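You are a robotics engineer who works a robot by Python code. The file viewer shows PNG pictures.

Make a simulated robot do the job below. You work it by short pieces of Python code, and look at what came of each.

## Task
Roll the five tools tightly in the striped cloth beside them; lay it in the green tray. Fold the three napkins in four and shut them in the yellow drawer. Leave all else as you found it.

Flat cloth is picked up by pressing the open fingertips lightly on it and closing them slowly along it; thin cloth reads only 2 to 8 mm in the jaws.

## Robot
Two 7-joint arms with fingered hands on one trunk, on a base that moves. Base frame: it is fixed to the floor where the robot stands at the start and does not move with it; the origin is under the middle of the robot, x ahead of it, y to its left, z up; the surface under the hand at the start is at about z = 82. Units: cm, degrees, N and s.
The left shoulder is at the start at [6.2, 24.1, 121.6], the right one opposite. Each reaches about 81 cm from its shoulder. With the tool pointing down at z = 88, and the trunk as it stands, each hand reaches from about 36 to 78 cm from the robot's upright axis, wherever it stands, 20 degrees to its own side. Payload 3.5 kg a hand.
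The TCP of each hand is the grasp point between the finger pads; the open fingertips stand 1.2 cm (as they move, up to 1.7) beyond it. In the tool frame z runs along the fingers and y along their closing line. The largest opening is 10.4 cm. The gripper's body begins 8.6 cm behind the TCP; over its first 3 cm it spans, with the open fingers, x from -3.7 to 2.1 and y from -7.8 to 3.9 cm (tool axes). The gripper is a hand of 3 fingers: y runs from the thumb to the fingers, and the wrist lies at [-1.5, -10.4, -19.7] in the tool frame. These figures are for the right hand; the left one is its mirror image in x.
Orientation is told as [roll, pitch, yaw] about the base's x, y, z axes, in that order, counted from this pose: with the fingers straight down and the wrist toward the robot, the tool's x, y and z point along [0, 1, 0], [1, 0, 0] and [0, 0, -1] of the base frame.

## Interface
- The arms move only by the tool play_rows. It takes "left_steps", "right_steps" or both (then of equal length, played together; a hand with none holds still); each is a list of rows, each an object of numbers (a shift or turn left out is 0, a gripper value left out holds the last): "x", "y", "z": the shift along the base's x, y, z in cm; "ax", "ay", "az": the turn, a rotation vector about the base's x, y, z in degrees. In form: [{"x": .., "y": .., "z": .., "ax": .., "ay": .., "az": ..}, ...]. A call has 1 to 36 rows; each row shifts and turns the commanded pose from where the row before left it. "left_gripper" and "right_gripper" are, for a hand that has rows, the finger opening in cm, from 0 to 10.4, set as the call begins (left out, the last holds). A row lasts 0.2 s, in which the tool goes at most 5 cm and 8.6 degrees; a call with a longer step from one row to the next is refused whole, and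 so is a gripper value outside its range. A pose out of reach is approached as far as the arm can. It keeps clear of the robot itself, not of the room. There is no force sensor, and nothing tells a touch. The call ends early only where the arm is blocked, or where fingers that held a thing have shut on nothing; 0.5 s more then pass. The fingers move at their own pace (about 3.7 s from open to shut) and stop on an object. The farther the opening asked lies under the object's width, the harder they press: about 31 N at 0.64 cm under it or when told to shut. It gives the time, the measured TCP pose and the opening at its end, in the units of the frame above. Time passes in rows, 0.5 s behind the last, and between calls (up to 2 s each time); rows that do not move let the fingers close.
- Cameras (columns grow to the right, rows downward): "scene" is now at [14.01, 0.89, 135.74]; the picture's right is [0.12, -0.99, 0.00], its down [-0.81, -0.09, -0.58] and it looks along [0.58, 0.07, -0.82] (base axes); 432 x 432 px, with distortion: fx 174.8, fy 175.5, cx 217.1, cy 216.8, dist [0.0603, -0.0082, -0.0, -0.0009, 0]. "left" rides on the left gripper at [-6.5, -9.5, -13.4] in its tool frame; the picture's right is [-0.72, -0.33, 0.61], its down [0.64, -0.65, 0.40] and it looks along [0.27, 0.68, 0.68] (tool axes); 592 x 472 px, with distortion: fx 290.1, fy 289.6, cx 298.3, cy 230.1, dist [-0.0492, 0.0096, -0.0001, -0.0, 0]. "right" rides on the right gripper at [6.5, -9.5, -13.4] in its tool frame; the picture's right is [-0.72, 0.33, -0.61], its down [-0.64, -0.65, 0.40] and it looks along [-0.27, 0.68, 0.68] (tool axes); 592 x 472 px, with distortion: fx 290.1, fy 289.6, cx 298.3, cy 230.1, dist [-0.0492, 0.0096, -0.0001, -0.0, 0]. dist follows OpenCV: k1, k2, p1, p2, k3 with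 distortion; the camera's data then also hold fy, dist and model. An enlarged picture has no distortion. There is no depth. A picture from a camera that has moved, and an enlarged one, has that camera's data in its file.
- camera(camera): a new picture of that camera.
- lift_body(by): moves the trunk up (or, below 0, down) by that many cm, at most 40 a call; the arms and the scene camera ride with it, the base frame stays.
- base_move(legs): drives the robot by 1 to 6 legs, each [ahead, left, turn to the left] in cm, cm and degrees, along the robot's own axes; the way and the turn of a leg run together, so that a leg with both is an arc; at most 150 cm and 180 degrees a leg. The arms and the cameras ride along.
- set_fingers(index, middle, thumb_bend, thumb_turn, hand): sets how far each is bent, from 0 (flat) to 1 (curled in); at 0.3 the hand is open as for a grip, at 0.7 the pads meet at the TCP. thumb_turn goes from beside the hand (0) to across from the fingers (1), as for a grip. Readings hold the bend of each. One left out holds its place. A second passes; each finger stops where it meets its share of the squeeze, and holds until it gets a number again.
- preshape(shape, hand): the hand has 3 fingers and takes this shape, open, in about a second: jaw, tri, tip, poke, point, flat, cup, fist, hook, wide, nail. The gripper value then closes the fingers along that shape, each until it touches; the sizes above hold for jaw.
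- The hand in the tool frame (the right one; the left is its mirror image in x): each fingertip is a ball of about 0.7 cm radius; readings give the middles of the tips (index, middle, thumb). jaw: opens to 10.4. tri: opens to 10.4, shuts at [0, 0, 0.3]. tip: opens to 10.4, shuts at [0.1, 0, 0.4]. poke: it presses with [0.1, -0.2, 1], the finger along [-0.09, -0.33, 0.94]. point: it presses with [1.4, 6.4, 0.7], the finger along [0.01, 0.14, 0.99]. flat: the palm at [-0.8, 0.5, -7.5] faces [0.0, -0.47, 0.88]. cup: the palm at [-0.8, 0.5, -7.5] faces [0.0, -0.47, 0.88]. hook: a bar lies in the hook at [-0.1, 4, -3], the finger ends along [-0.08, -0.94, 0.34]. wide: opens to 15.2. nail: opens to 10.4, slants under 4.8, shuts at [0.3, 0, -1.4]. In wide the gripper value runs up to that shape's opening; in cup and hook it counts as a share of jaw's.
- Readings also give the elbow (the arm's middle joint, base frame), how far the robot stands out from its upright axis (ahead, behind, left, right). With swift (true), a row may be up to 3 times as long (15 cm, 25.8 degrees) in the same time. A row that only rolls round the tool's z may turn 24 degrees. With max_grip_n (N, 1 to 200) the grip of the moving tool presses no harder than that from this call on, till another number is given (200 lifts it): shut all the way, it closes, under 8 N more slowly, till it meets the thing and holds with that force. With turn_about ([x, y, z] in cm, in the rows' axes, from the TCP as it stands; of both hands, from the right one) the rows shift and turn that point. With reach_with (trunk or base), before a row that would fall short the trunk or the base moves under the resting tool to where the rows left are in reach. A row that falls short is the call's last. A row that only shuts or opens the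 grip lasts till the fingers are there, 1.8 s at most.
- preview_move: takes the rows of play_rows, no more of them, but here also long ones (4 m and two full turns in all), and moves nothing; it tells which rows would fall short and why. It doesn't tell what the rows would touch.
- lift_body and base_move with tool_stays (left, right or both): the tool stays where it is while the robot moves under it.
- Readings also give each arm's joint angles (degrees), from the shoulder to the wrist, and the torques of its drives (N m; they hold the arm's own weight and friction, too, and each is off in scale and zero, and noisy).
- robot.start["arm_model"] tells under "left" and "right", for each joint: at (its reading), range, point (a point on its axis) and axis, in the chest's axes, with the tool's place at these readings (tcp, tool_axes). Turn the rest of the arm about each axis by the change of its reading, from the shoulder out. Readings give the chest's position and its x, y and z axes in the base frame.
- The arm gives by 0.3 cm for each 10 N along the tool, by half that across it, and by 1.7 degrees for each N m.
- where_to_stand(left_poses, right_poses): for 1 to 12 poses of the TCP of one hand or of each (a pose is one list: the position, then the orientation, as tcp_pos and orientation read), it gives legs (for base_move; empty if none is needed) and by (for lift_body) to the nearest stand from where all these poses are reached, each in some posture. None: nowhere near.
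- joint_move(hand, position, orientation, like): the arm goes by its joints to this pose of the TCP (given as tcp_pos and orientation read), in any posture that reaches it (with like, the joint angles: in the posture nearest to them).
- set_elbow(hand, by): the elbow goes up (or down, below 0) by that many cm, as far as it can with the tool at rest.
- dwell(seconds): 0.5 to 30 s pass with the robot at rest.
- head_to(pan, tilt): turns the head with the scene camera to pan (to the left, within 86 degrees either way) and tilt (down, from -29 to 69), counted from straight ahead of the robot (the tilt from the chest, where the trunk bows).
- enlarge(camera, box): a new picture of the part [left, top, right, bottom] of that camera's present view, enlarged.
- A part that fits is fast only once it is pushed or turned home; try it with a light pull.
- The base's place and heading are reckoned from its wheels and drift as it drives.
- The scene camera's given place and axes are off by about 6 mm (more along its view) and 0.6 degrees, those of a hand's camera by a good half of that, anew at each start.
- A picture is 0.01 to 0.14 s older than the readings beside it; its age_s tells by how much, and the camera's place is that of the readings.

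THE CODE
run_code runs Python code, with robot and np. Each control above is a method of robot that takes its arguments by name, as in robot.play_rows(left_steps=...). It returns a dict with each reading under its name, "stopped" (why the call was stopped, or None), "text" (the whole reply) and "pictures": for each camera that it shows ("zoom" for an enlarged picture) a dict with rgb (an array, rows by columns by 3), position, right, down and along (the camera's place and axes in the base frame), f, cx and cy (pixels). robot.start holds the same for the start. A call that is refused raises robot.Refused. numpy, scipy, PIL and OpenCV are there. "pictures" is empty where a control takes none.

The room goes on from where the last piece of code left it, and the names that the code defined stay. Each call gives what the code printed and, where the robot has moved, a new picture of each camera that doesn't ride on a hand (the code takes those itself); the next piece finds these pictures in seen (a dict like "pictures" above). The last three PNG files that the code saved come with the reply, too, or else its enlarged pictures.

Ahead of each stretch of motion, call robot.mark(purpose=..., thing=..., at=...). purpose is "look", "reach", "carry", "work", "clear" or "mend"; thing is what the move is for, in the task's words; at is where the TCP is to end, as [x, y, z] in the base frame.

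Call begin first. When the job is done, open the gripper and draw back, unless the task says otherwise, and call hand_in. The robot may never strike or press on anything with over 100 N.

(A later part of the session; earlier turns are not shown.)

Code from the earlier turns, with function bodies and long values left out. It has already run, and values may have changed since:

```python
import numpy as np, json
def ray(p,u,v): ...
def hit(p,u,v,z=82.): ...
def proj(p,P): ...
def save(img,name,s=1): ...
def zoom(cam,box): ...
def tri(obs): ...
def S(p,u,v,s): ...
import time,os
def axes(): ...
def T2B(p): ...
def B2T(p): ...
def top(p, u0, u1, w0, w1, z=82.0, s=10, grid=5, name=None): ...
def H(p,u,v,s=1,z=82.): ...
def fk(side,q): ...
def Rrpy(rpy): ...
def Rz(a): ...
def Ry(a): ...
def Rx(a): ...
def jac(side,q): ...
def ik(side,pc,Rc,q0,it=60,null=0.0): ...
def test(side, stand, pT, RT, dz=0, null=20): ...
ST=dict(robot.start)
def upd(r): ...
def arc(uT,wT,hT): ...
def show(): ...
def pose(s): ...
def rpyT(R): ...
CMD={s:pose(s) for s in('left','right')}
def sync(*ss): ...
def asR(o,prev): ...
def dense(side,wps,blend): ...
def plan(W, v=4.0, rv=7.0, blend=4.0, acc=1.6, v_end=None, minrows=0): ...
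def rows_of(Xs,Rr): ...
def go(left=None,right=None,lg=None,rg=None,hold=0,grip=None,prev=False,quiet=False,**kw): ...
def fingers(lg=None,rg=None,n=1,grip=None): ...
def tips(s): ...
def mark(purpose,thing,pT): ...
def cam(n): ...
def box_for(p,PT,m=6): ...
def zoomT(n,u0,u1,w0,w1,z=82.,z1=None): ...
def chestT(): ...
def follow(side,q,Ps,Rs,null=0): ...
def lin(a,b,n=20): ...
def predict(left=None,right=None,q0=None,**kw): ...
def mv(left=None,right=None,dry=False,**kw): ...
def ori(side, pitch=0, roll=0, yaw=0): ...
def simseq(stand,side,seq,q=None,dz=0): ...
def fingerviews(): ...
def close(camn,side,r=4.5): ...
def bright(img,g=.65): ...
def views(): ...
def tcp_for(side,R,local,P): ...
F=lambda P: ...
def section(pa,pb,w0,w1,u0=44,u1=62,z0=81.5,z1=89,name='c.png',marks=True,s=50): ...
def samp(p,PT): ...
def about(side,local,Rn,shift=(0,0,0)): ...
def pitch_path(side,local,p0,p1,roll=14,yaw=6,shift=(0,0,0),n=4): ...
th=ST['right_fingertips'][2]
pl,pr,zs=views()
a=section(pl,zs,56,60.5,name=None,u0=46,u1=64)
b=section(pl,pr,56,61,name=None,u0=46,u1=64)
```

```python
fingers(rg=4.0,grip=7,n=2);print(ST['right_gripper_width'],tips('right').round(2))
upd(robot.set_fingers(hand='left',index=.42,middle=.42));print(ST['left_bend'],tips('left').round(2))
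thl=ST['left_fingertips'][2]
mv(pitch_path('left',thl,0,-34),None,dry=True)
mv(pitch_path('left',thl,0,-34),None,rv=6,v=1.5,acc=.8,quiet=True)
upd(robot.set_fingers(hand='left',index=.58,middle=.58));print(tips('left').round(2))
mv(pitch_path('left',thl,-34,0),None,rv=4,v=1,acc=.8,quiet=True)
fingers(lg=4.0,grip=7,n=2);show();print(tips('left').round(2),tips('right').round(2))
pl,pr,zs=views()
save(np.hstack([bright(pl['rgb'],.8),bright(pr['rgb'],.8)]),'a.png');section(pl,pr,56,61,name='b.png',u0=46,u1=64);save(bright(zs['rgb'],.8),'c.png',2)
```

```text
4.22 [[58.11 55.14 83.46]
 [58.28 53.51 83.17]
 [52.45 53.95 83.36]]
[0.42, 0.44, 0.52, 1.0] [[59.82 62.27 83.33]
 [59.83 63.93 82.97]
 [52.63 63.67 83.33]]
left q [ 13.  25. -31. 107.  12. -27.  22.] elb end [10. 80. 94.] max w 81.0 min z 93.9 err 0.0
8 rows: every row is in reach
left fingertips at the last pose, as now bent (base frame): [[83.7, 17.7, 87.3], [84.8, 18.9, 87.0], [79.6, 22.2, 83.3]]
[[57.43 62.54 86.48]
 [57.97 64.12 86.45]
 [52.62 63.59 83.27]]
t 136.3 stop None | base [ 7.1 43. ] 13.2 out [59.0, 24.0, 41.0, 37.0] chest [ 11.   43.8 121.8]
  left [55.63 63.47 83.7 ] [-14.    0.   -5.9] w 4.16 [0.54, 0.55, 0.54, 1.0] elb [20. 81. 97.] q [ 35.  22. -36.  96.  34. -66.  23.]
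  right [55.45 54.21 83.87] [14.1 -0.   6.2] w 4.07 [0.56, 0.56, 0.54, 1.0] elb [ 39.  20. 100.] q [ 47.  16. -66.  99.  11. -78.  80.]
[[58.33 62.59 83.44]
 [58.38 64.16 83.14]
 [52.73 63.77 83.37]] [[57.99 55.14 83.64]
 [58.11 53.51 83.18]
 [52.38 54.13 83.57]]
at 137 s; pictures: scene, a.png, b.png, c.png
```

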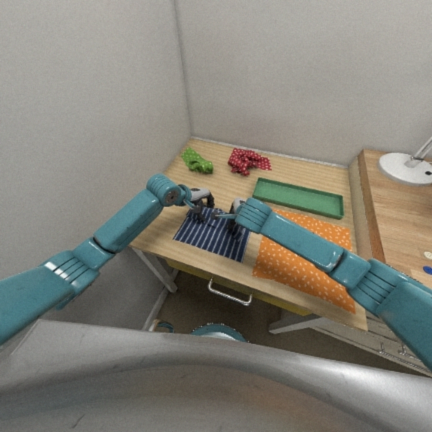

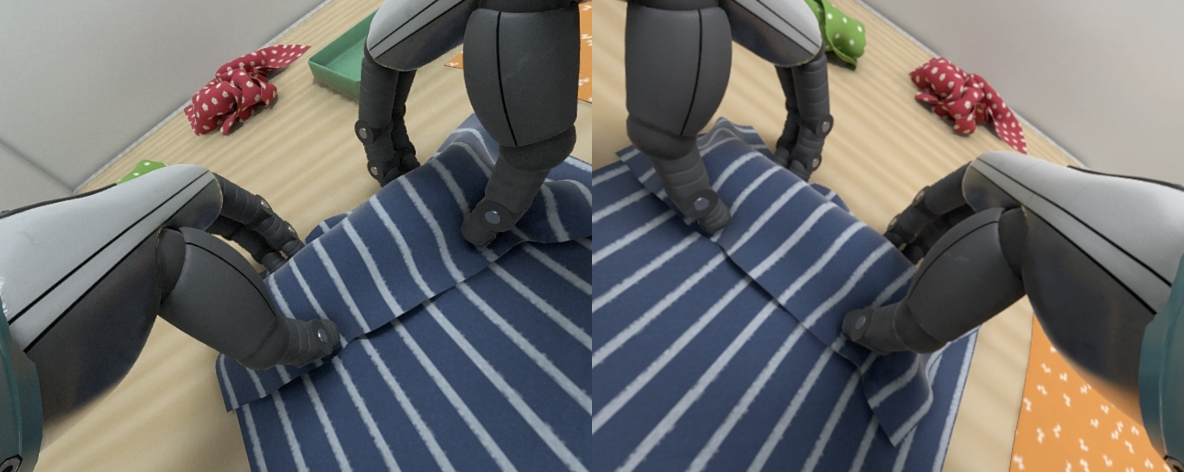

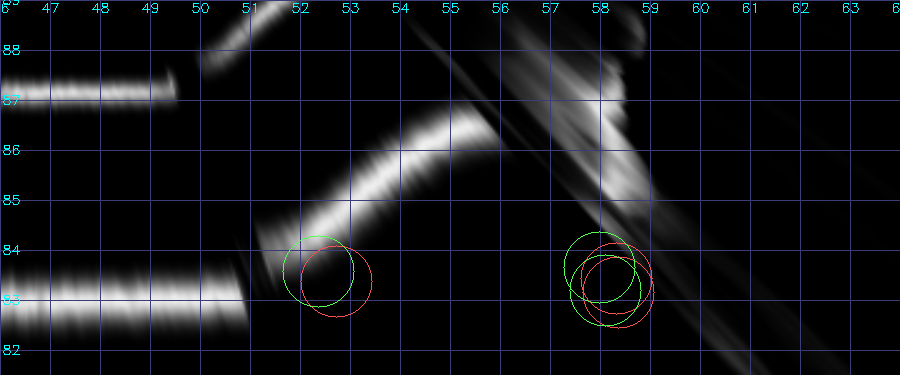

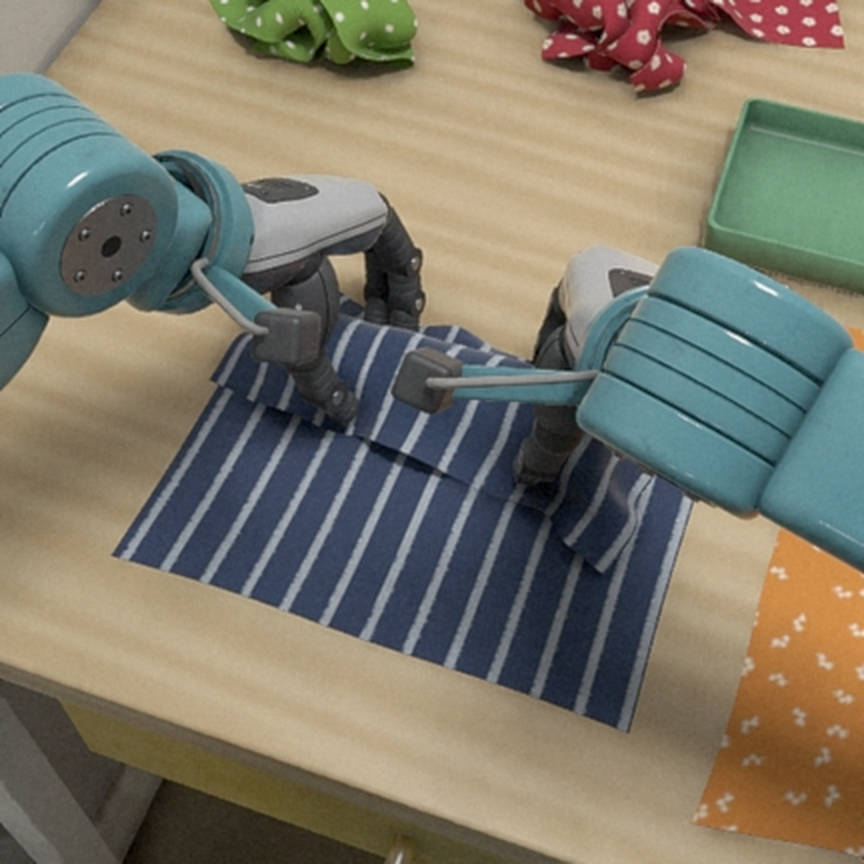

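```python
fingers(lg=3.2,rg=3.2,grip=7,n=2);print(ST['left_gripper_width'],ST['right_gripper_width'])
thl=ST['left_fingertips'][2];thr=ST['right_fingertips'][2]
mv(pitch_path('left',thl,0,-50,shift=(1,0,2)),pitch_path('right',thr,0,-50,shift=(1.3,0,2)),dry=True)
mv(pitch_path('left',thl,0,-25,shift=(0,0,.5)),pitch_path('right',thr,0,-25,shift=(.3,0,.5)),rv=4,v=1,acc=.5)
print(tips('left').round(2),tips('right').round(2))
def views2(w0=56,w1=61):
    pl=cam('left');pr=cam('right');zs=zoomT('scene',42,66,44,73,z1=88)
    save(bright(pl['rgb'],.8),'a.png',1.5);save(bright(pr['rgb'],.8),'b.png',1.5);save(bright(zs['rgb'],.8),'c.png',2);return pl,pr,zs
pl,pr,zs=views2()
```

```text
3.94 3.94
left q [  7.  21. -27. 104.   4.  -7.  19.] elb end [ 8. 78. 93.] max w 81.1 min z 93.0 err 0.0
right q [ 41.  16. -87.  98. -53. -81.  99.] elb end [36. 19. 97.] max w 19.8 min z 96.9 err 0.0
10 rows: every row is in reach
left fingertips at the last pose, as now bent (base frame): [[82.7, 18.6, 89.4], [84.0, 19.7, 89.2], [80.6, 21.5, 85.2]]
right fingertips at the last pose, as now bent (base frame): [[78.4, 12.6, 89.3], [77.9, 11.0, 89.2], [75.0, 13.6, 85.3]]
STOPPED clock: 140.0
left_tcp_pos: [81.57, 20.57, 85.2]
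left_orientation: [-11.2, -24.8, -41.6]
left_gripper_width: 3.16
left_shape: jaw
left_bend: [0.58, 0.58, 0.58, 1.0]
left_fingertips: [[-0.61, 2.29, 0.43], [1.09, 2.34, 0.43], [-0.02, -2.4, 0.3]]
left_joint angles: [19.0, 26.0, -33.5, 107.1, 18.2, -39.6, 23.4]
left_joint torques: [7.29, 0.24, 2.73, 5.23, 0.0, 0.73, 0.1]
left_elbow: [56.7, 59.4, 95.0]
right_tcp_pos: [76.4, 12.91, 85.22]
right_orientation: [11.2, -24.9, -28.2]
right_gripper_width: 2.52
right_shape: jaw
right_bend: [0.62, 0.62, 0.6, 1.0]
right_fingertips: [[0.47, 1.73, 0.32], [-1.1, 1.82, 0.28], [-0.06, -1.83, 0.29]]
right_joint angles: [42.6, 17.2, -76.9, 103.6, -22.1, -78.6, 89.9]
right_joint torques: [7.83, -0.17, 4.21, 2.63, -0.5, 0.64, 0.23]
right_elbow: [41.5, -5.8, 98.0]
left joints allow a turn about the tool's z of: [30.0, -40.0]
right joints allow a turn about the tool's z of: [70.0, -360.0]
trunk travel left (down, up): [-31.3, 44.2]
robot x, y, heading: [30.33, 31.26, -21.6]
stands out: [57.0, 24.0, 43.0, 36.0]
chest position: [34.06, 29.72, 121.85]
chest axes: [[0.9244, -0.3629, -0.1176], [0.3655, 0.9308, 0.0], [0.1094, -0.043, 0.9931]]
head pan, tilt: [6.7, 54.6]
stopped in row 9 (left hand): the held thing left the tool; the commanded pose is now the measured one
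t 140.0 stop stopped in row 9 (left hand): the held thing left the tool; the commanded pose is now the measured one | base [ 7.1 43. ] 13.2 out [57.0, 24.0, 43.0, 36.0] chest [ 11.   43.8 121.8]
  left [55.24 63.44 85.2 ] [-11.2 -24.8  -6.8] w 3.16 [0.58, 0.58, 0.58, 1.0] elb [13. 81. 95.] q [ 19.  26. -34. 107.  18. -40.  23.]
  right [55.37 54.2  85.22] [ 11.2 -24.9   6.6] w 2.52 [0.62, 0.62, 0.6, 1.0] elb [37. 19. 98.] q [ 43.  17. -77. 104. -22. -79.  90.]
Traceback (most recent call last):
  File "code59", line 5, in <module>
    mv(pitch_path('left',thl,0,-25,shift=(0,0,.5)),pitch_path('right',thr,0,-25,shift=(.3,0,.5)),rv=4,v=1,acc=.5)
    ~~^^^^^^^^^^^^^^^^^^^^^^^^^^^^^^^^^^^^^^^^^^^^^^^^^^^^^^^^^^^^^^^^^^^^^^^^^^^^^^^^^^^^^^^^^^^^^^^^^^^^^^^^^^^
  File "code18", line 15, in mv
    return _go(left,right,**kw)
  File "code11", line 56, in go
    print('STOPPED',r['text']); sync(*W); show(); raise RuntimeError('stopped')
                                                  ^^^^^^^^^^^^^^^^^^^^^^^^^^^^^
RuntimeError: stopped
at 140 s; pictures: scene
```

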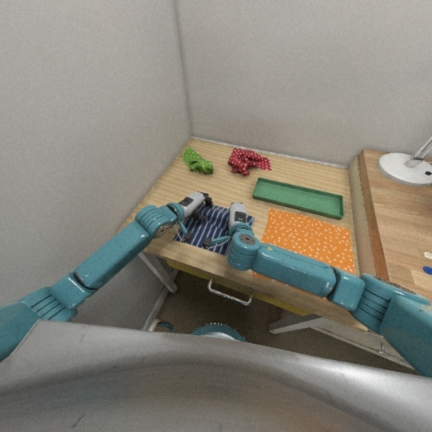

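```python
def views2(w0=56,w1=61):
    pl=cam('left');pr=cam('right');zs=zoomT('scene',42,66,44,73,z1=88)
    save(bright(pl['rgb'],.8),'a.png',1.5);save(bright(pr['rgb'],.8),'b.png',1.5);save(bright(zs['rgb'],.8),'c.png',2);return pl,pr,zs
print(tips('left').round(2),tips('right').round(2))
pl,pr,zs=views2()
```

```text
[[57.35 62.51 85.89]
 [57.73 64.14 85.61]
 [53.19 63.61 83.93]] [[56.96 54.91 85.75]
 [57.33 53.4  85.54]
 [53.84 54.02 84.18]]
at 140 s; pictures: a.png, b.png, c.png
```

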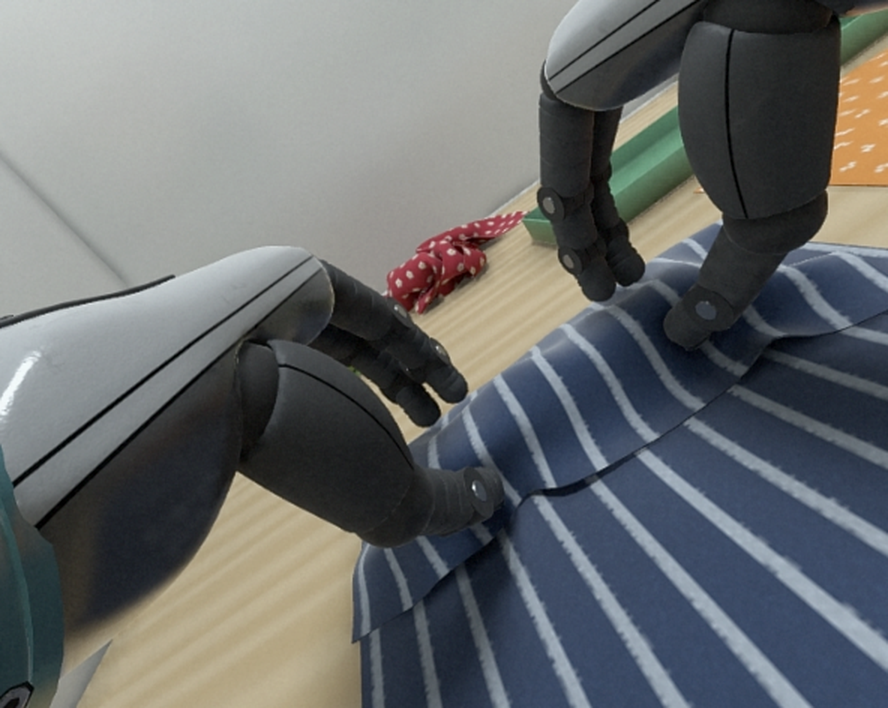

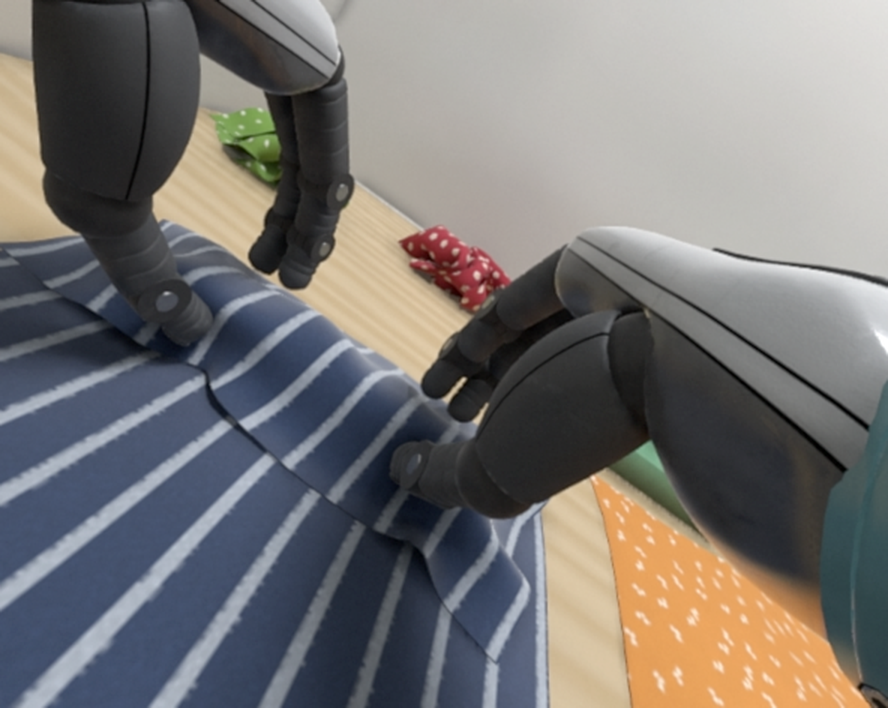

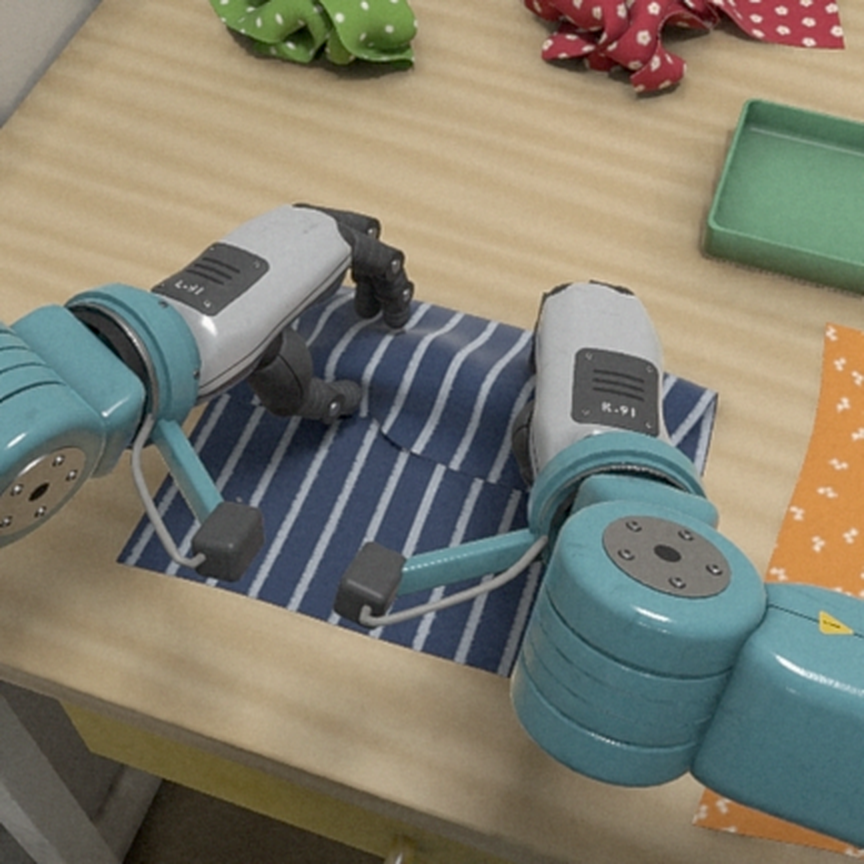

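```python
a=section(pl,zs,56.5,61,name=None,u0=46,u1=64);b=section(pl,pr,56,61,name=None,u0=46,u1=64);save(np.vstack([a,b]),'c.png')
top(zs,40,64,42,76,z=83.0,s=28,grid=1,name='a.png')
save(np.hstack([bright(zoomT('left',50,60,45,52,z=82,z1=86)['rgb']),bright(zoomT('right',50,60,65,72,z=82,z1=86)['rgb'])]),'b.png')
```

```text
at 140 s; pictures: c.png, a.png, b.png
```

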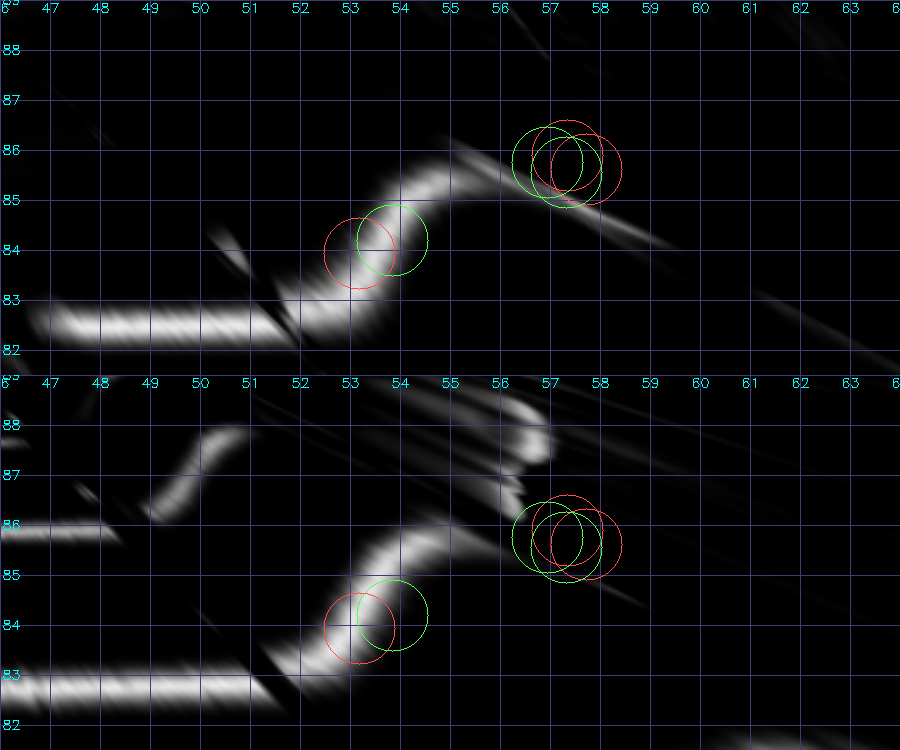

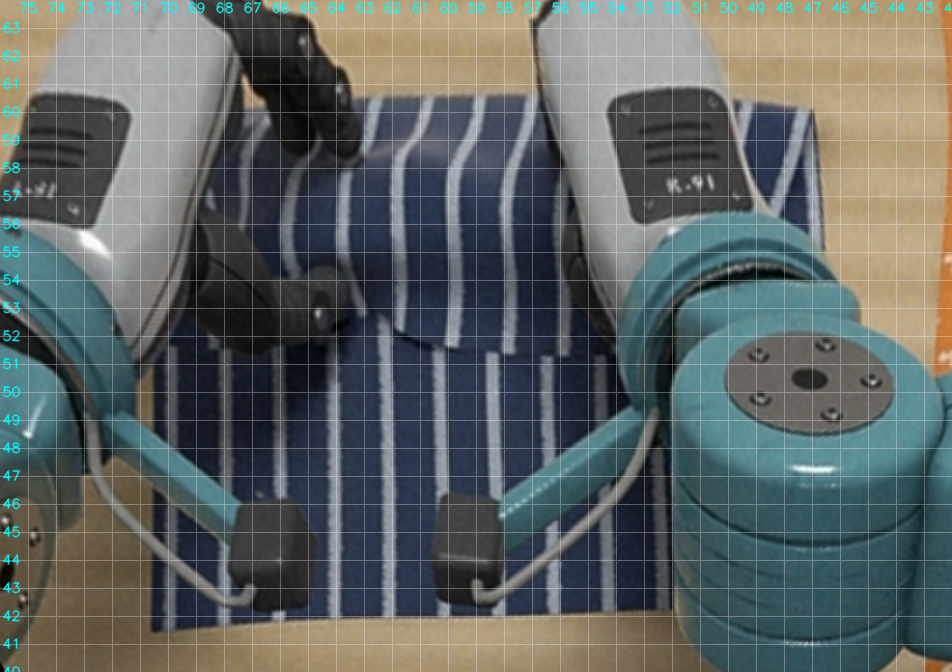

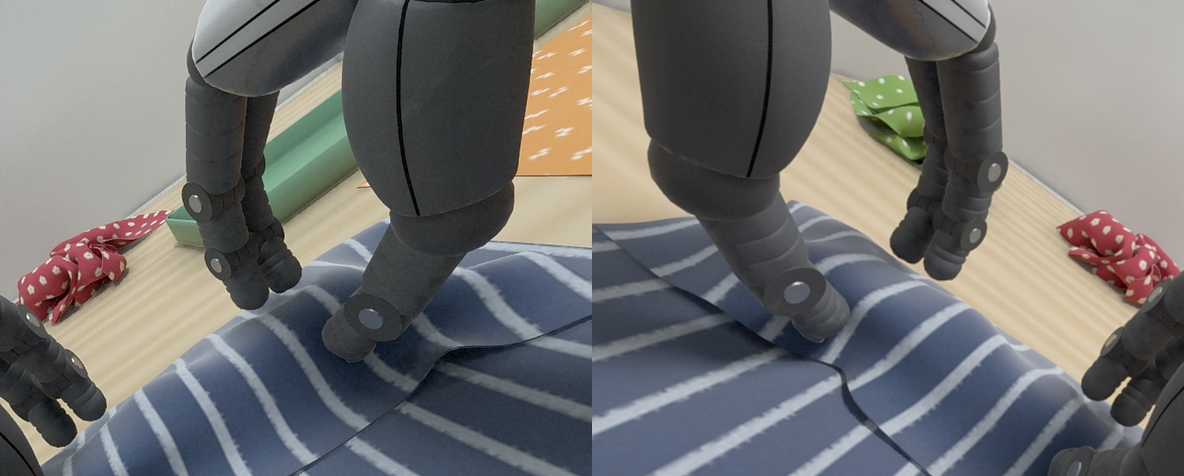

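```python
import importlib.util,shutil
print({m:bool(importlib.util.find_spec(m)) for m in('numba','matplotlib')},shutil.which('gcc'),shutil.which('cc'))
t=time.time();a=np.random.rand(8,40,5)
for i in range(10000): b=np.sqrt(a*a+1)
print(time.time()-t)
```

```text
{'numba': False, 'matplotlib': False} None None
0.054245710372924805
at 140 s; pictures: none, as the robot has not moved
```

```python
src=r'''
import numpy as np, cv2
G=981.
RR=np.array([.86,.66,.76,.70,.80])
def dot(a,b): return a.real*b.real+a.imag*b.imag
class Sim:
    def __init__(s,x,c,B,mu_f=1.0,mu_r=.6,mu_rr=.5,mu_t=.5,mu_c=.6,roll=.04,bl=1.2,mr=12.):
        s.B=B; s.x=np.tile(x,(B,1)).astype(complex); s.v=s.x*0; s.N=len(x); s.l=30./(s.N-1)
        s.c=np.tile(c,(B,1)).astype(complex); s.vc=s.c*0; s.om=np.zeros((B,5)); s.sr=np.zeros((B,5))
        f=lambda a:np.broadcast_to(np.array(a,float),(B,)).copy()
        s.mu_f,s.mu_r,s.mu_rr,s.mu_t,s.mu_c,s.roll,s.bl,s.mr=map(f,(mu_f,mu_r,mu_rr,mu_t,mu_c,roll,bl,mr))
        s.M=4; K=5+2*s.M; s.K=K
        s.rad=np.r_[RR,[.75,.78,.85,.95],[.72,.72,.78,.82]]
        s.d=np.zeros((B,2),complex); s.vd=s.d*0
        s.s1=np.zeros((B,K,s.N-1)); s.s2=np.zeros((B,5,K)); s.s3=np.zeros((B,s.N)); s.s4=np.zeros((B,s.N)); s.s5=np.zeros((B,K))
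        s.P=None; s.t=0; s.near=np.zeros((B,s.N),int); s.sgn=np.ones((B,s.N))
        i=np.arange(s.N)[:,None]; j=np.arange(s.N-1)[None]; s.ex=np.abs(i-j-.5)<2.6
    def hand(s,p,pitch,op):
        # p: complex TCP, pitch deg, op opening -> circle centres (B,2,M)
        y=(op+1.5)/2; sl=np.radians(np.interp(op,[0,3,7,10.4],[42,32,8,-12]))
        k=np.arange(s.M)*1.05
        th=(-y-.3j)[:,None]+k*(1j*np.exp(1j*sl*.9))[:,None]; fi=(y-.35j)[:,None]+k*(1j*np.exp(-1j*sl))[:,None]
        e=np.exp(-1j*np.radians(pitch))[:,None]
        return np.stack([p[:,None]+th*e,p[:,None]+fi*e],1)
    def run(s,T,fn,Fmax=6e5,dt=3e-4,ghost=None):
        B,N,K,M=s.B,s.N,s.K,s.M; k=4e6; kt=2e6; mn=2.5; cn=500.; w=15./N*G; h=.09
        mu1=np.concatenate([np.repeat(s.mu_r[:,None],5,1),np.repeat(s.mu_f[:,None],2*M,1)],1)
        mu2=np.concatenate([np.repeat(s.mu_rr[:,None],5,1),np.repeat(s.mu_f[:,None],2*M,1)],1)[:,None,:]
        kb=(s.bl**3*15./30*G/s.l**3)[:,None]; mr=s.mr[:,None]*(RR/.76)**2; mi=mr+8; I=.5*mi*RR**2*2
        n=int(T/dt); bi=np.arange(B)[:,None]; R2=RR[:,None]+s.rad[None]; eye=np.eye(5,K)>0
        for it in range(n):
            if it%10==0:
                t0=it/n;t1=min(1,(it+10)/n); a=fn(t0); P0=s.hand(*a); P1=s.hand(*fn(t1)); VP=(P1-P0)/(10*dt); cl=np.exp(-1j*np.radians(a[1]))[:,None]
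                mid=(s.x[:,1:]+s.x[:,:-1])/2; D=np.abs(s.x[:,:,None]-mid[:,None]); D[:,s.ex]=99; s.near=D.argmin(2)
                j=s.near; e=s.x[bi,j+1]-s.x[bi,j]; cr=((s.x-s.x[bi,j])*np.conj(e)).imag/np.abs(e)
                s.sgn=np.where(np.abs(cr)>.12,np.sign(cr),s.sgn)
            P=P0+VP*(it%10)*dt+s.d[:,:,None]; s.P=P
            C=np.concatenate([s.c,P.reshape(B,-1)],1); VC=np.concatenate([s.vc,(VP+s.vd[:,:,None]).reshape(B,-1)],1)
            OM=np.concatenate([s.om,np.zeros((B,2*M))],1)
            x,v=s.x,s.v; F=np.full((B,N),-1j*w)-v*mn*14
            e=x[:,1:]-x[:,:-1]; L=np.abs(e); u=e/L; dv=v[:,1:]-v[:,:-1]
            f=u*(k*(L-s.l)+300*dot(dv,u)); F[:,:-1]+=f; F[:,1:]-=f
            an=np.angle(u[:,1:]*np.conj(u[:,:-1])); m=kb*s.l**2*an*(1+.15*an*an)
            n0=1j*u[:,:-1]/L[:,:-1]*m; n1=1j*u[:,1:]/L[:,1:]*m
            F[:,:-2]-=n0; F[:,2:]-=n1; F[:,1:-1]+=n0+n1
            # circle-segment
            r=C[:,:,None]-x[:,None,:-1]; tt=np.clip((r*np.conj(u)[:,None]).real/L[:,None],0,1); dd=r-tt*e[:,None]; ds=np.abs(dd)
            pen=s.rad[None,:,None]+h-ds; act=pen>0
            if ghost is not None: act[:,5:5+M]&=~ghost[:,None,None]
            b_,k_,j_=np.nonzero(act); nn=dd[act]/ds[act]; t_=tt[act]
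            vr=VC[b_,k_]-1j*nn*s.rad[k_]*OM[b_,k_]-(v[b_,j_]+t_*dv[b_,j_]); q=vr*np.conj(nn)
            fn_=np.maximum(.6*k*pen[act]-cn*q.real,0); lim=mu1[b_,k_]*fn_
            ft=np.clip(s.s1[act]+.6*kt*q.imag*dt,-lim,lim); s.s1[:]=0; s.s1[act]=ft; ft=np.clip(ft+200*q.imag,-lim,lim)
            f=nn*(fn_-1j*ft); FC=np.zeros((B,K),complex); TQ=np.zeros((B,K)); NN=np.zeros((B,K))
            np.add.at(FC,(b_,k_),f); np.add.at(TQ,(b_,k_),ft*s.rad[k_]); np.add.at(NN,(b_,k_),fn_); np.add.at(F,(b_,j_),-f*(1-t_)); np.add.at(F,(b_,j_+1),-f*t_)
            # circle-circle
            dd=s.c[:,:,None]-C[:,None]; ds=np.abs(dd)+eye*9; nn=dd/ds; pen=R2-ds
            if ghost is not None: pen[:,:,5:5+M]-=9*ghost[:,None,None]
            q=(s.vc[:,:,None]-VC[:,None])*np.conj(nn); vt=q.imag-(RR*s.om)[:,:,None]-(s.rad*OM)[:,None]
            fn_=np.where(pen>0,np.maximum(2*k*pen-2*cn*q.real,0),0); lim=mu2*fn_
            s.s2=np.clip(s.s2+kt*vt*dt,-lim,lim); ft=np.clip(s.s2+300*vt,-lim,lim); f=nn*(fn_-1j*ft)
            FC[:,:5]+=f.sum(2); TQ[:,:5]+=ft.sum(2)*RR; FC[:,5:]-=f[:,:,5:].sum(1); NN[:,:5]+=fn_.sum(2)
            # ground
            fn_=np.maximum(k*(h-x.imag)-cn*v.imag*(x.imag<h),0); lim=s.mu_t[:,None]*fn_
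            s.s3=np.clip(s.s3+kt*v.real*dt,-lim,lim); F+=1j*fn_-np.clip(s.s3+200*v.real,-lim,lim)
            fn_=np.maximum(k*(s.rad-C.imag),0); FC+=1j*fn_
            # self
            j=s.near; ej=e[bi,j]; uj=u[bi,j]; r=(x-x[bi,j])*np.conj(uj); t_=r.real/L[bi,j]; pen=2*h-r.imag*s.sgn
            act=(pen>0)&(pen<.45)&(t_>-.1)&(t_<1.1)
            if act.any():
                b_,i_=np.nonzero(act); j_=j[act]; t_=np.clip(t_[act],0,1); nn=1j*uj[act]*s.sgn[act]
                q=(v[act]-v[b_,j_]-t_*dv[b_,j_])*np.conj(nn); fn_=np.maximum(.7*k*pen[act]-cn*q.real,0); lim=s.mu_c[b_]*fn_
                ft=np.clip(s.s4[act]+.5*kt*q.imag*dt,-lim,lim); s.s4[:]=0; s.s4[act]=ft; f=nn*(fn_-1j*ft)
                F[act]+=f; np.add.at(F,(b_,j_),-f*(1-t_)); np.add.at(F,(b_,j_+1),-f*t_)
            lim=s.roll[:,None]*np.minimum(NN[:,:5],1.5e5); s.sr=np.clip(s.sr+2e4*s.om*dt,-lim,lim)
            s.v=v+F*(dt/mn); s.x=x+s.v*dt
            s.vc+=(FC[:,:5]-1j*mr*G-s.vc*mi*4)*dt/mi; s.c=s.c+s.vc*dt; s.om+=(TQ[:,:5]-s.sr-s.om*I*6)*dt/I
            dl=s.d*np.conj(cl); cm=(dl.real.mean(1))[:,None]; df=dl.real-cm
            fs=-(2.5e6*cm+np.clip(4e6*df,-Fmax,Fmax)+1j*2.5e6*dl.imag)*cl
            s.vd+=(FC[:,5:].reshape(B,2,M).sum(2)+fs-s.vd*4e4)*dt/60; s.d=s.d+s.vd*dt
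        s.t+=T
    def snap(s,u0=-12,u1=8,z1=8,sc=11,ghost=None):
        out=[]
        for b in range(s.B):
            im=np.full((int((z1+.5)*sc),int((u1-u0)*sc),3),255,np.uint8); pt=lambda z:(int((z.real-u0)*sc*16),int((z1-z.imag)*sc*16))
            cv2.line(im,pt(u0+0j),pt(u1+0j),(150,150,150),1,cv2.LINE_AA,4)
            for c,r,col in zip(s.c[b],RR,[(240,120,170),(60,100,220),(140,50,180),(200,200,200),(190,150,80)]): cv2.circle(im,pt(c),int(r*sc*16),col,-1,cv2.LINE_AA,4)
            if s.P is not None:
                for c,r in zip(s.P[b].ravel(),s.rad[5:]): cv2.circle(im,pt(c),int(r*sc*16),(90,90,90),1,cv2.LINE_AA,4)
            for i in range(s.N-1): cv2.line(im,pt(s.x[b,i]),pt(s.x[b,i+1]),(255,0,0) if i>s.N-5 else (0,0,90),1,cv2.LINE_AA,4)
            out.append(im)
        return np.hstack(out)
def start(base=15.0,slack=0.3,N=41):
    cs=-np.cumsum(np.r_[0,RR[1:]+RR[:-1]])+3.0; c=cs+1j*(RR+.18)
    pts=[cs[0]-base+.09j,cs[0]+.09j]
    for a in np.linspace(-90,90,12)[1:]: pts.append(cs[0]+1j*(1.05+slack/2)+(.96+slack/2)*np.exp(1j*np.radians(a)))
    pts+=[cs[4]+1.95j,cs[4]-1.+1.5j,cs[4]-1.9+.5j,cs[4]-2.6+.3j,cs[4]-20+.3j]
    pts=np.array(pts); S=np.r_[0,np.cumsum(np.abs(np.diff(pts)))]; q=np.linspace(0,30,N)
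    return np.interp(q,S,pts.real)+1j*np.interp(q,S,pts.imag),c
'''
open('sim2.py','w').write(src); exec(src,SIM:={})
Sim,start2=SIM['Sim'],SIM['start']
import copy
def mkS(B=4,**kw):
    x,c0=start2(kw.pop('base',17.3),kw.pop('slack',.3))
    par=dict(mu_f=[1,1,.7,1.2][:B],mu_r=[.6,1,.5,.8][:B],mu_rr=[.4,.8,.3,.6][:B],mu_t=[.5,.8,.4,.6][:B],mu_c=[.6,.9,.4,.5][:B],roll=[.03,.06,.03,.1][:B]);par.update(kw)
    s=Sim(x,c0,B,**par); s.cur=(0+8j,0.,10.4); s.fr=[]; return s
def step(s,T,p=None,pitch=None,op=None,about=None,F=6e5,ghost=False,snap=True,shift=0):
    p0,a0,o0=s.cur; a1=a0 if pitch is None else pitch; o1=o0 if op is None else op; one=np.ones(s.B)
    def loc(a,o): return ((o+1.5)/2*(-1 if about=='thumb' else 1)-.3j)*np.exp(-1j*np.radians(a))
    def fn(t):
        a=a0+(a1-a0)*t;o=o0+(o1-o0)*t
        pp=p0+loc(a0,o0)+shift*t-loc(a,o) if about else p0+((p0 if p is None else p)-p0)*t
        return pp*one,a*one,o*one
    s.run(T,fn,F,ghost=np.ones(s.B,bool) if ghost else None); r=fn(1); s.cur=(r[0][0],a1,o1)
    if snap: s.fr.append(s.snap())
t=time.time();s0=mkS();step(s0,.4);step(s0,.6,p=-.3+1.5j);step(s0,1.0,p=1.5+1.5j,op=5.2);save(np.vstack(s0.fr),'a.png');print(time.time()-t)
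```

```text
3.4666907787323
at 140 s; pictures: a.png
```

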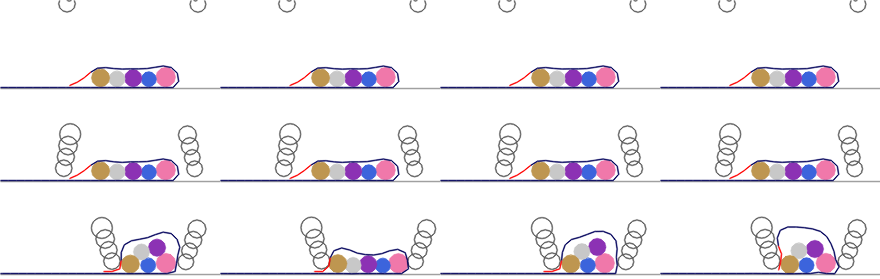

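```python
def out(s,name='a.png'): save(np.vstack(s.fr),name,1.25); s.fr=[]
def cp(s): s=copy.deepcopy(s); s.fr=[]; return s
s0=mkS(mu_rr=[.4,.55,.3,.6],mu_r=[.6,.9,.5,.8]);step(s0,.3,snap=False);step(s0,.5,p=-.3+1.5j,snap=False);step(s0,1.2,p=1.5+1.5j,op=4.6,F=1e6)
s=cp(s0)
step(s,.3,op=6,about='thumb',snap=False);step(s,.5,pitch=-32,about='thumb',snap=False);step(s,.3,op=4.2,about='thumb');step(s,.6,pitch=0,about='thumb')
step(s,.3,op=3.4);step(s,.7,pitch=-25,about='thumb',shift=.5j);step(s,.7,pitch=-50,about='thumb');out(s,'a.png')
s=cp(s0)
step(s,.5,op=3.0,p=2.1+1.35j);step(s,.7,pitch=-25,about='thumb');step(s,.7,pitch=-52,about='thumb');step(s,.7,shift=-1.5,about='thumb',op=1.5);step(s,.8,ghost=True);step(s,.8,ghost=True,p=s.cur[0]+6j);out(s,'b.png')
s=cp(s0)
step(s,.8,op=0.5,p=2.5+1.2j);step(s,.7,pitch=-25,about='thumb');step(s,.7,pitch=-52,about='thumb');step(s,.7,shift=-1.5,about='thumb');step(s,.8,ghost=True);step(s,.8,ghost=True,p=s.cur[0]+6j);out(s,'c.png')
```

```text
at 140 s; pictures: a.png, b.png, c.png
```

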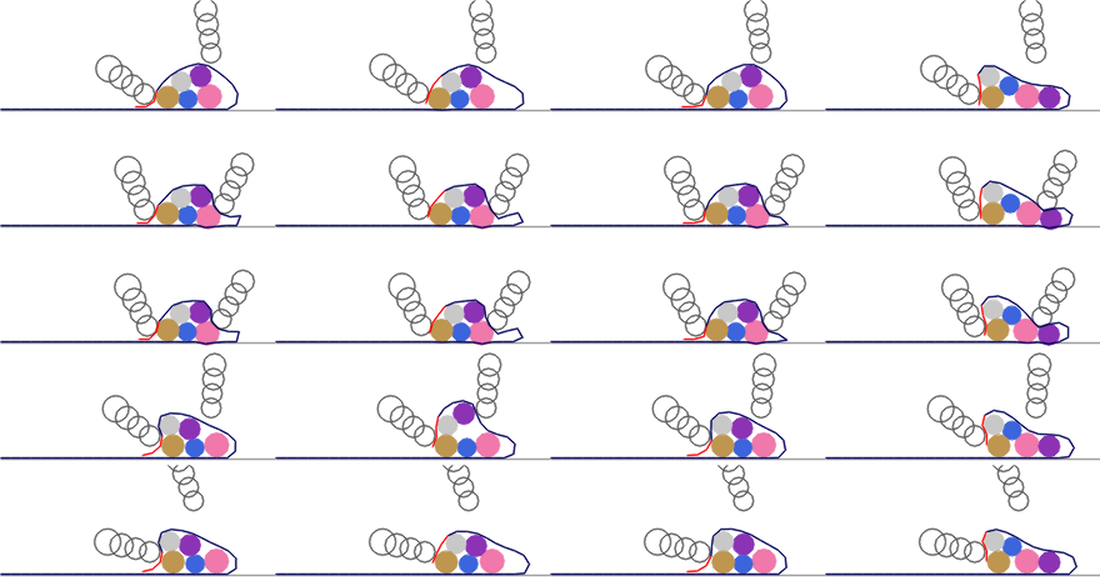

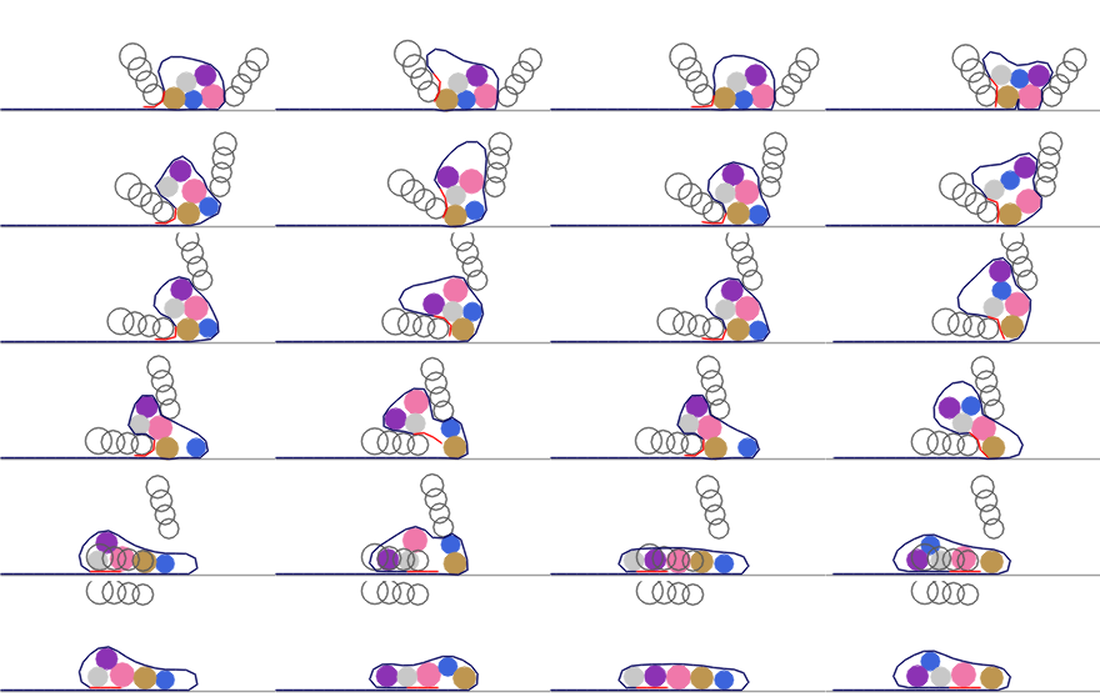

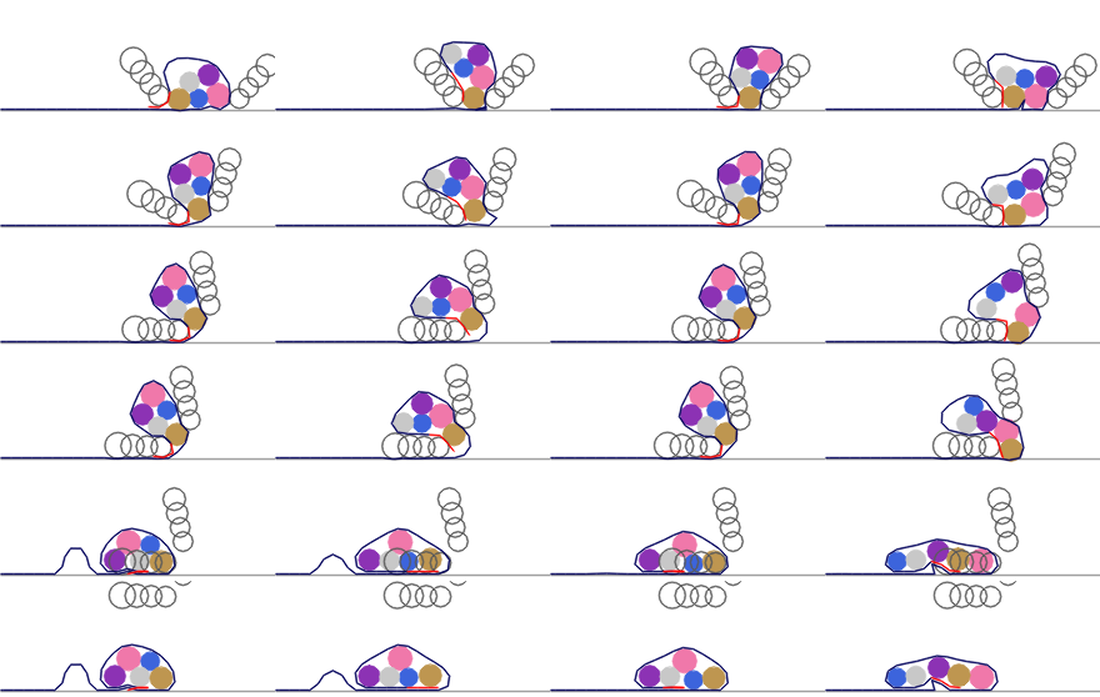

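```python
def mk6():
    x,c0=start2(17.3,.3)
    s=Sim(x,c0,5,mu_f=[1,1,.7,1.2,.9],mu_r=[.6,.9,.5,.8,.7],mu_rr=[.4,.55,.3,.6,.4],mu_t=[.5,.8,.4,.6,.5],mu_c=[.6,.9,.4,.5,.5],roll=[.03,.06,.03,.08,.05]); s.cur=(np.zeros(5)+8j,0.,10.4); s.fr=[]; return s
def step(s,T,p=None,pitch=None,op=None,about=None,F=6e5,ghost=False,snap=True,shift=0):
    p0,a0,o0=s.cur; a1=a0 if pitch is None else pitch; o1=o0 if op is None else op; one=np.ones(s.B)
    def loc(a,o): return ((o+1.5)/2*(-1 if about=='thumb' else 1)-.3j)*np.exp(-1j*np.radians(a))
    def fn(t):
        a=a0+(a1-a0)*t;o=o0+(o1-o0)*t
        pp=p0+loc(a0,o0)+shift*t-loc(a,o) if about else p0+((p0 if p is None else p)-p0+shift)*t
        return pp*one,a*one,o*one
    s.run(T,fn,F,ghost=np.ones(s.B,bool) if ghost else None); r=fn(1); s.cur=(r[0],a1,o1)
    if snap: s.fr.append(s.snap(-14,8,7,10))
def ext(s): return (s.c.real-RR).min(1),(s.c.real+RR).max(1)
def actual_op(s): return np.abs(s.P[:,0,0]-s.P[:,1,0])-1.5
def metric(s):
    a,b=ext(s); cc=s.c.mean(1)[:,None]; r=s.x-cc; wn=np.abs(np.angle(r[:,1:]/r[:,:-1]).sum(1))/2/np.pi
    return 'width',(b-a).round(1),'wind',wn.round(2),'free',(a-s.x[:,0].real).round(1)
def away(s):
    s.cur=(s.cur[0]*0+s.c.real.mean(1)+9j,0.,10.4); s.d[:]=0; s.vd[:]=0
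S0=mk6();step(S0,.3,snap=False);step(S0,.5,p=-.3+1.5j,snap=False);step(S0,1.2,p=1.5+1.5j,op=4.6,F=1e6,snap=False)
s=S0;step(s,.3,op=6,about='thumb',snap=False);step(s,.5,pitch=-32,about='thumb',snap=False);step(s,.3,op=4.2,about='thumb',snap=False);step(s,.6,pitch=0,about='thumb',snap=False)
step(s,.3,op=3.4,snap=False);step(s,.7,pitch=-25,about='thumb',shift=.5j,snap=False);step(s,.5,shift=-2,op=6,snap=False);away(s);step(s,.8);print(metric(s));out(s,'a.png')
def gather(s,zt=1.3,F=7e5,pitch=0,opend=1.0,snap=True):
    a,b=ext(s); op=float((b-a).max()+1.6); s.cur=(b+1.0-op/2+8j,pitch,op); step(s,.4,p=b+1.0-op/2+1j*zt,snap=False)
    step(s,1.2,op=opend,about='fingers',shift=-1.2,F=F,snap=snap)
def turn(s,lift=0,to=-52,F=7e5):
    step(s,.6,pitch=-25,about='thumb',F=F,shift=1j*lift,snap=False);step(s,.6,pitch=to,about='thumb',F=F,shift=-1j*lift)
for nm,mode in(('b.png','fwd'),('c.png','side')):
    s=cp(S0)
    for k in range(2):
        gather(s);turn(s)
        if mode=='fwd': step(s,1.2,about='thumb',shift=-4.5,op=5)
        else: step(s,.8,ghost=True)
        away(s);step(s,.7);print(mode,metric(s))
    out(s,nm)
```

```text
Traceback (most recent call last):
  File "code65", line 23, in <module>
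    step(s,.3,op=3.4,snap=False);step(s,.7,pitch=-25,about='thumb',shift=.5j,snap=False);step(s,.5,shift=-2,op=6,snap=False);away(s);step(s,.8);print(metric(s));out(s,'a.png')
                                                                                                                                                      ~~~~~~^^^
  File "code65", line 17, in metric
    a,b=ext(s); cc=s.c.mean(1)[:,None]; r=s.x-cc; wn=np.abs(np.angle(r[:,1:]/r[:,:-1]).sum(1))/2/np.pi
        ~~~^^^
  File "code65", line 14, in ext
    def ext(s): return (s.c.real-RR).min(1),(s.c.real+RR).max(1)
                                 ^^
NameError: name 'RR' is not defined
at 140 s; pictures: none, as the robot has not moved
```

```python
RR=SIM['RR'];print(metric(S0));out(S0,'a.png')
def gather(s,zt=1.3,F=7e5,pitch=0,opend=1.0,snap=True):
    a,b=ext(s); op=float((b-a).max()+1.6); s.cur=(b+1.0-op/2+8j,pitch,op); step(s,.4,p=b+1.0-op/2+1j*zt,snap=False)
    step(s,1.2,op=opend,about='fingers',shift=-1.2,F=F,snap=snap)
def turn(s,lift=0,to=-52,F=7e5):
    step(s,.6,pitch=-25,about='thumb',F=F,shift=1j*lift,snap=False);step(s,.6,pitch=to,about='thumb',F=F,shift=-1j*lift)
for nm,mode in(('b.png','fwd'),('c.png','side')):
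    s=cp(S0)
    for k in range(2):
        gather(s);turn(s)
        if mode=='fwd': step(s,1.2,about='thumb',shift=-4.5,op=5)
        else: step(s,.8,ghost=True)
        away(s);step(s,.7);print(mode,metric(s))
    out(s,nm)
```

```text
('width', array([5.2, 5.2, 5.8, 7. , 4.6]), 'wind', array([1.04, 1.05, 1.03, 1.02, 1.05]), 'free', array([13.6, 13.2, 13.8, 11.7, 13.6]))
fwd ('width', array([ 7.6, 10.3,  6. ,  7.8,  8.2]), 'wind', array([1.06, 0.96, 1.04, 1.03, 1.04]), 'free', array([ 9.1,  7. , 11.2,  9.2,  8. ]))
fwd ('width', array([ 6.1, 11.5,  7.7,  6.4,  7.7]), 'wind', array([1.09, 0.49, 1.03, 1.13, 1.04]), 'free', array([ 8. , -9.3,  9.8,  7.9,  6.4]))
side ('width', array([8. , 5.9, 5.9, 8.6, 6.8]), 'wind', array([1.07, 1.04, 1.11, 1.02, 1.1 ]), 'free', array([ 7.8, 10.8, 11.5,  7.7,  9.4]))
side ('width', array([ 4.7, 10.4,  5.6,  6.4,  4.7]), 'wind', array([1.51, 0.98, 1.42, 1.39, 1.45]), 'free', array([7.9, 6.9, 8.7, 2. , 8. ]))
at 140 s; pictures: a.png, b.png, c.png
```

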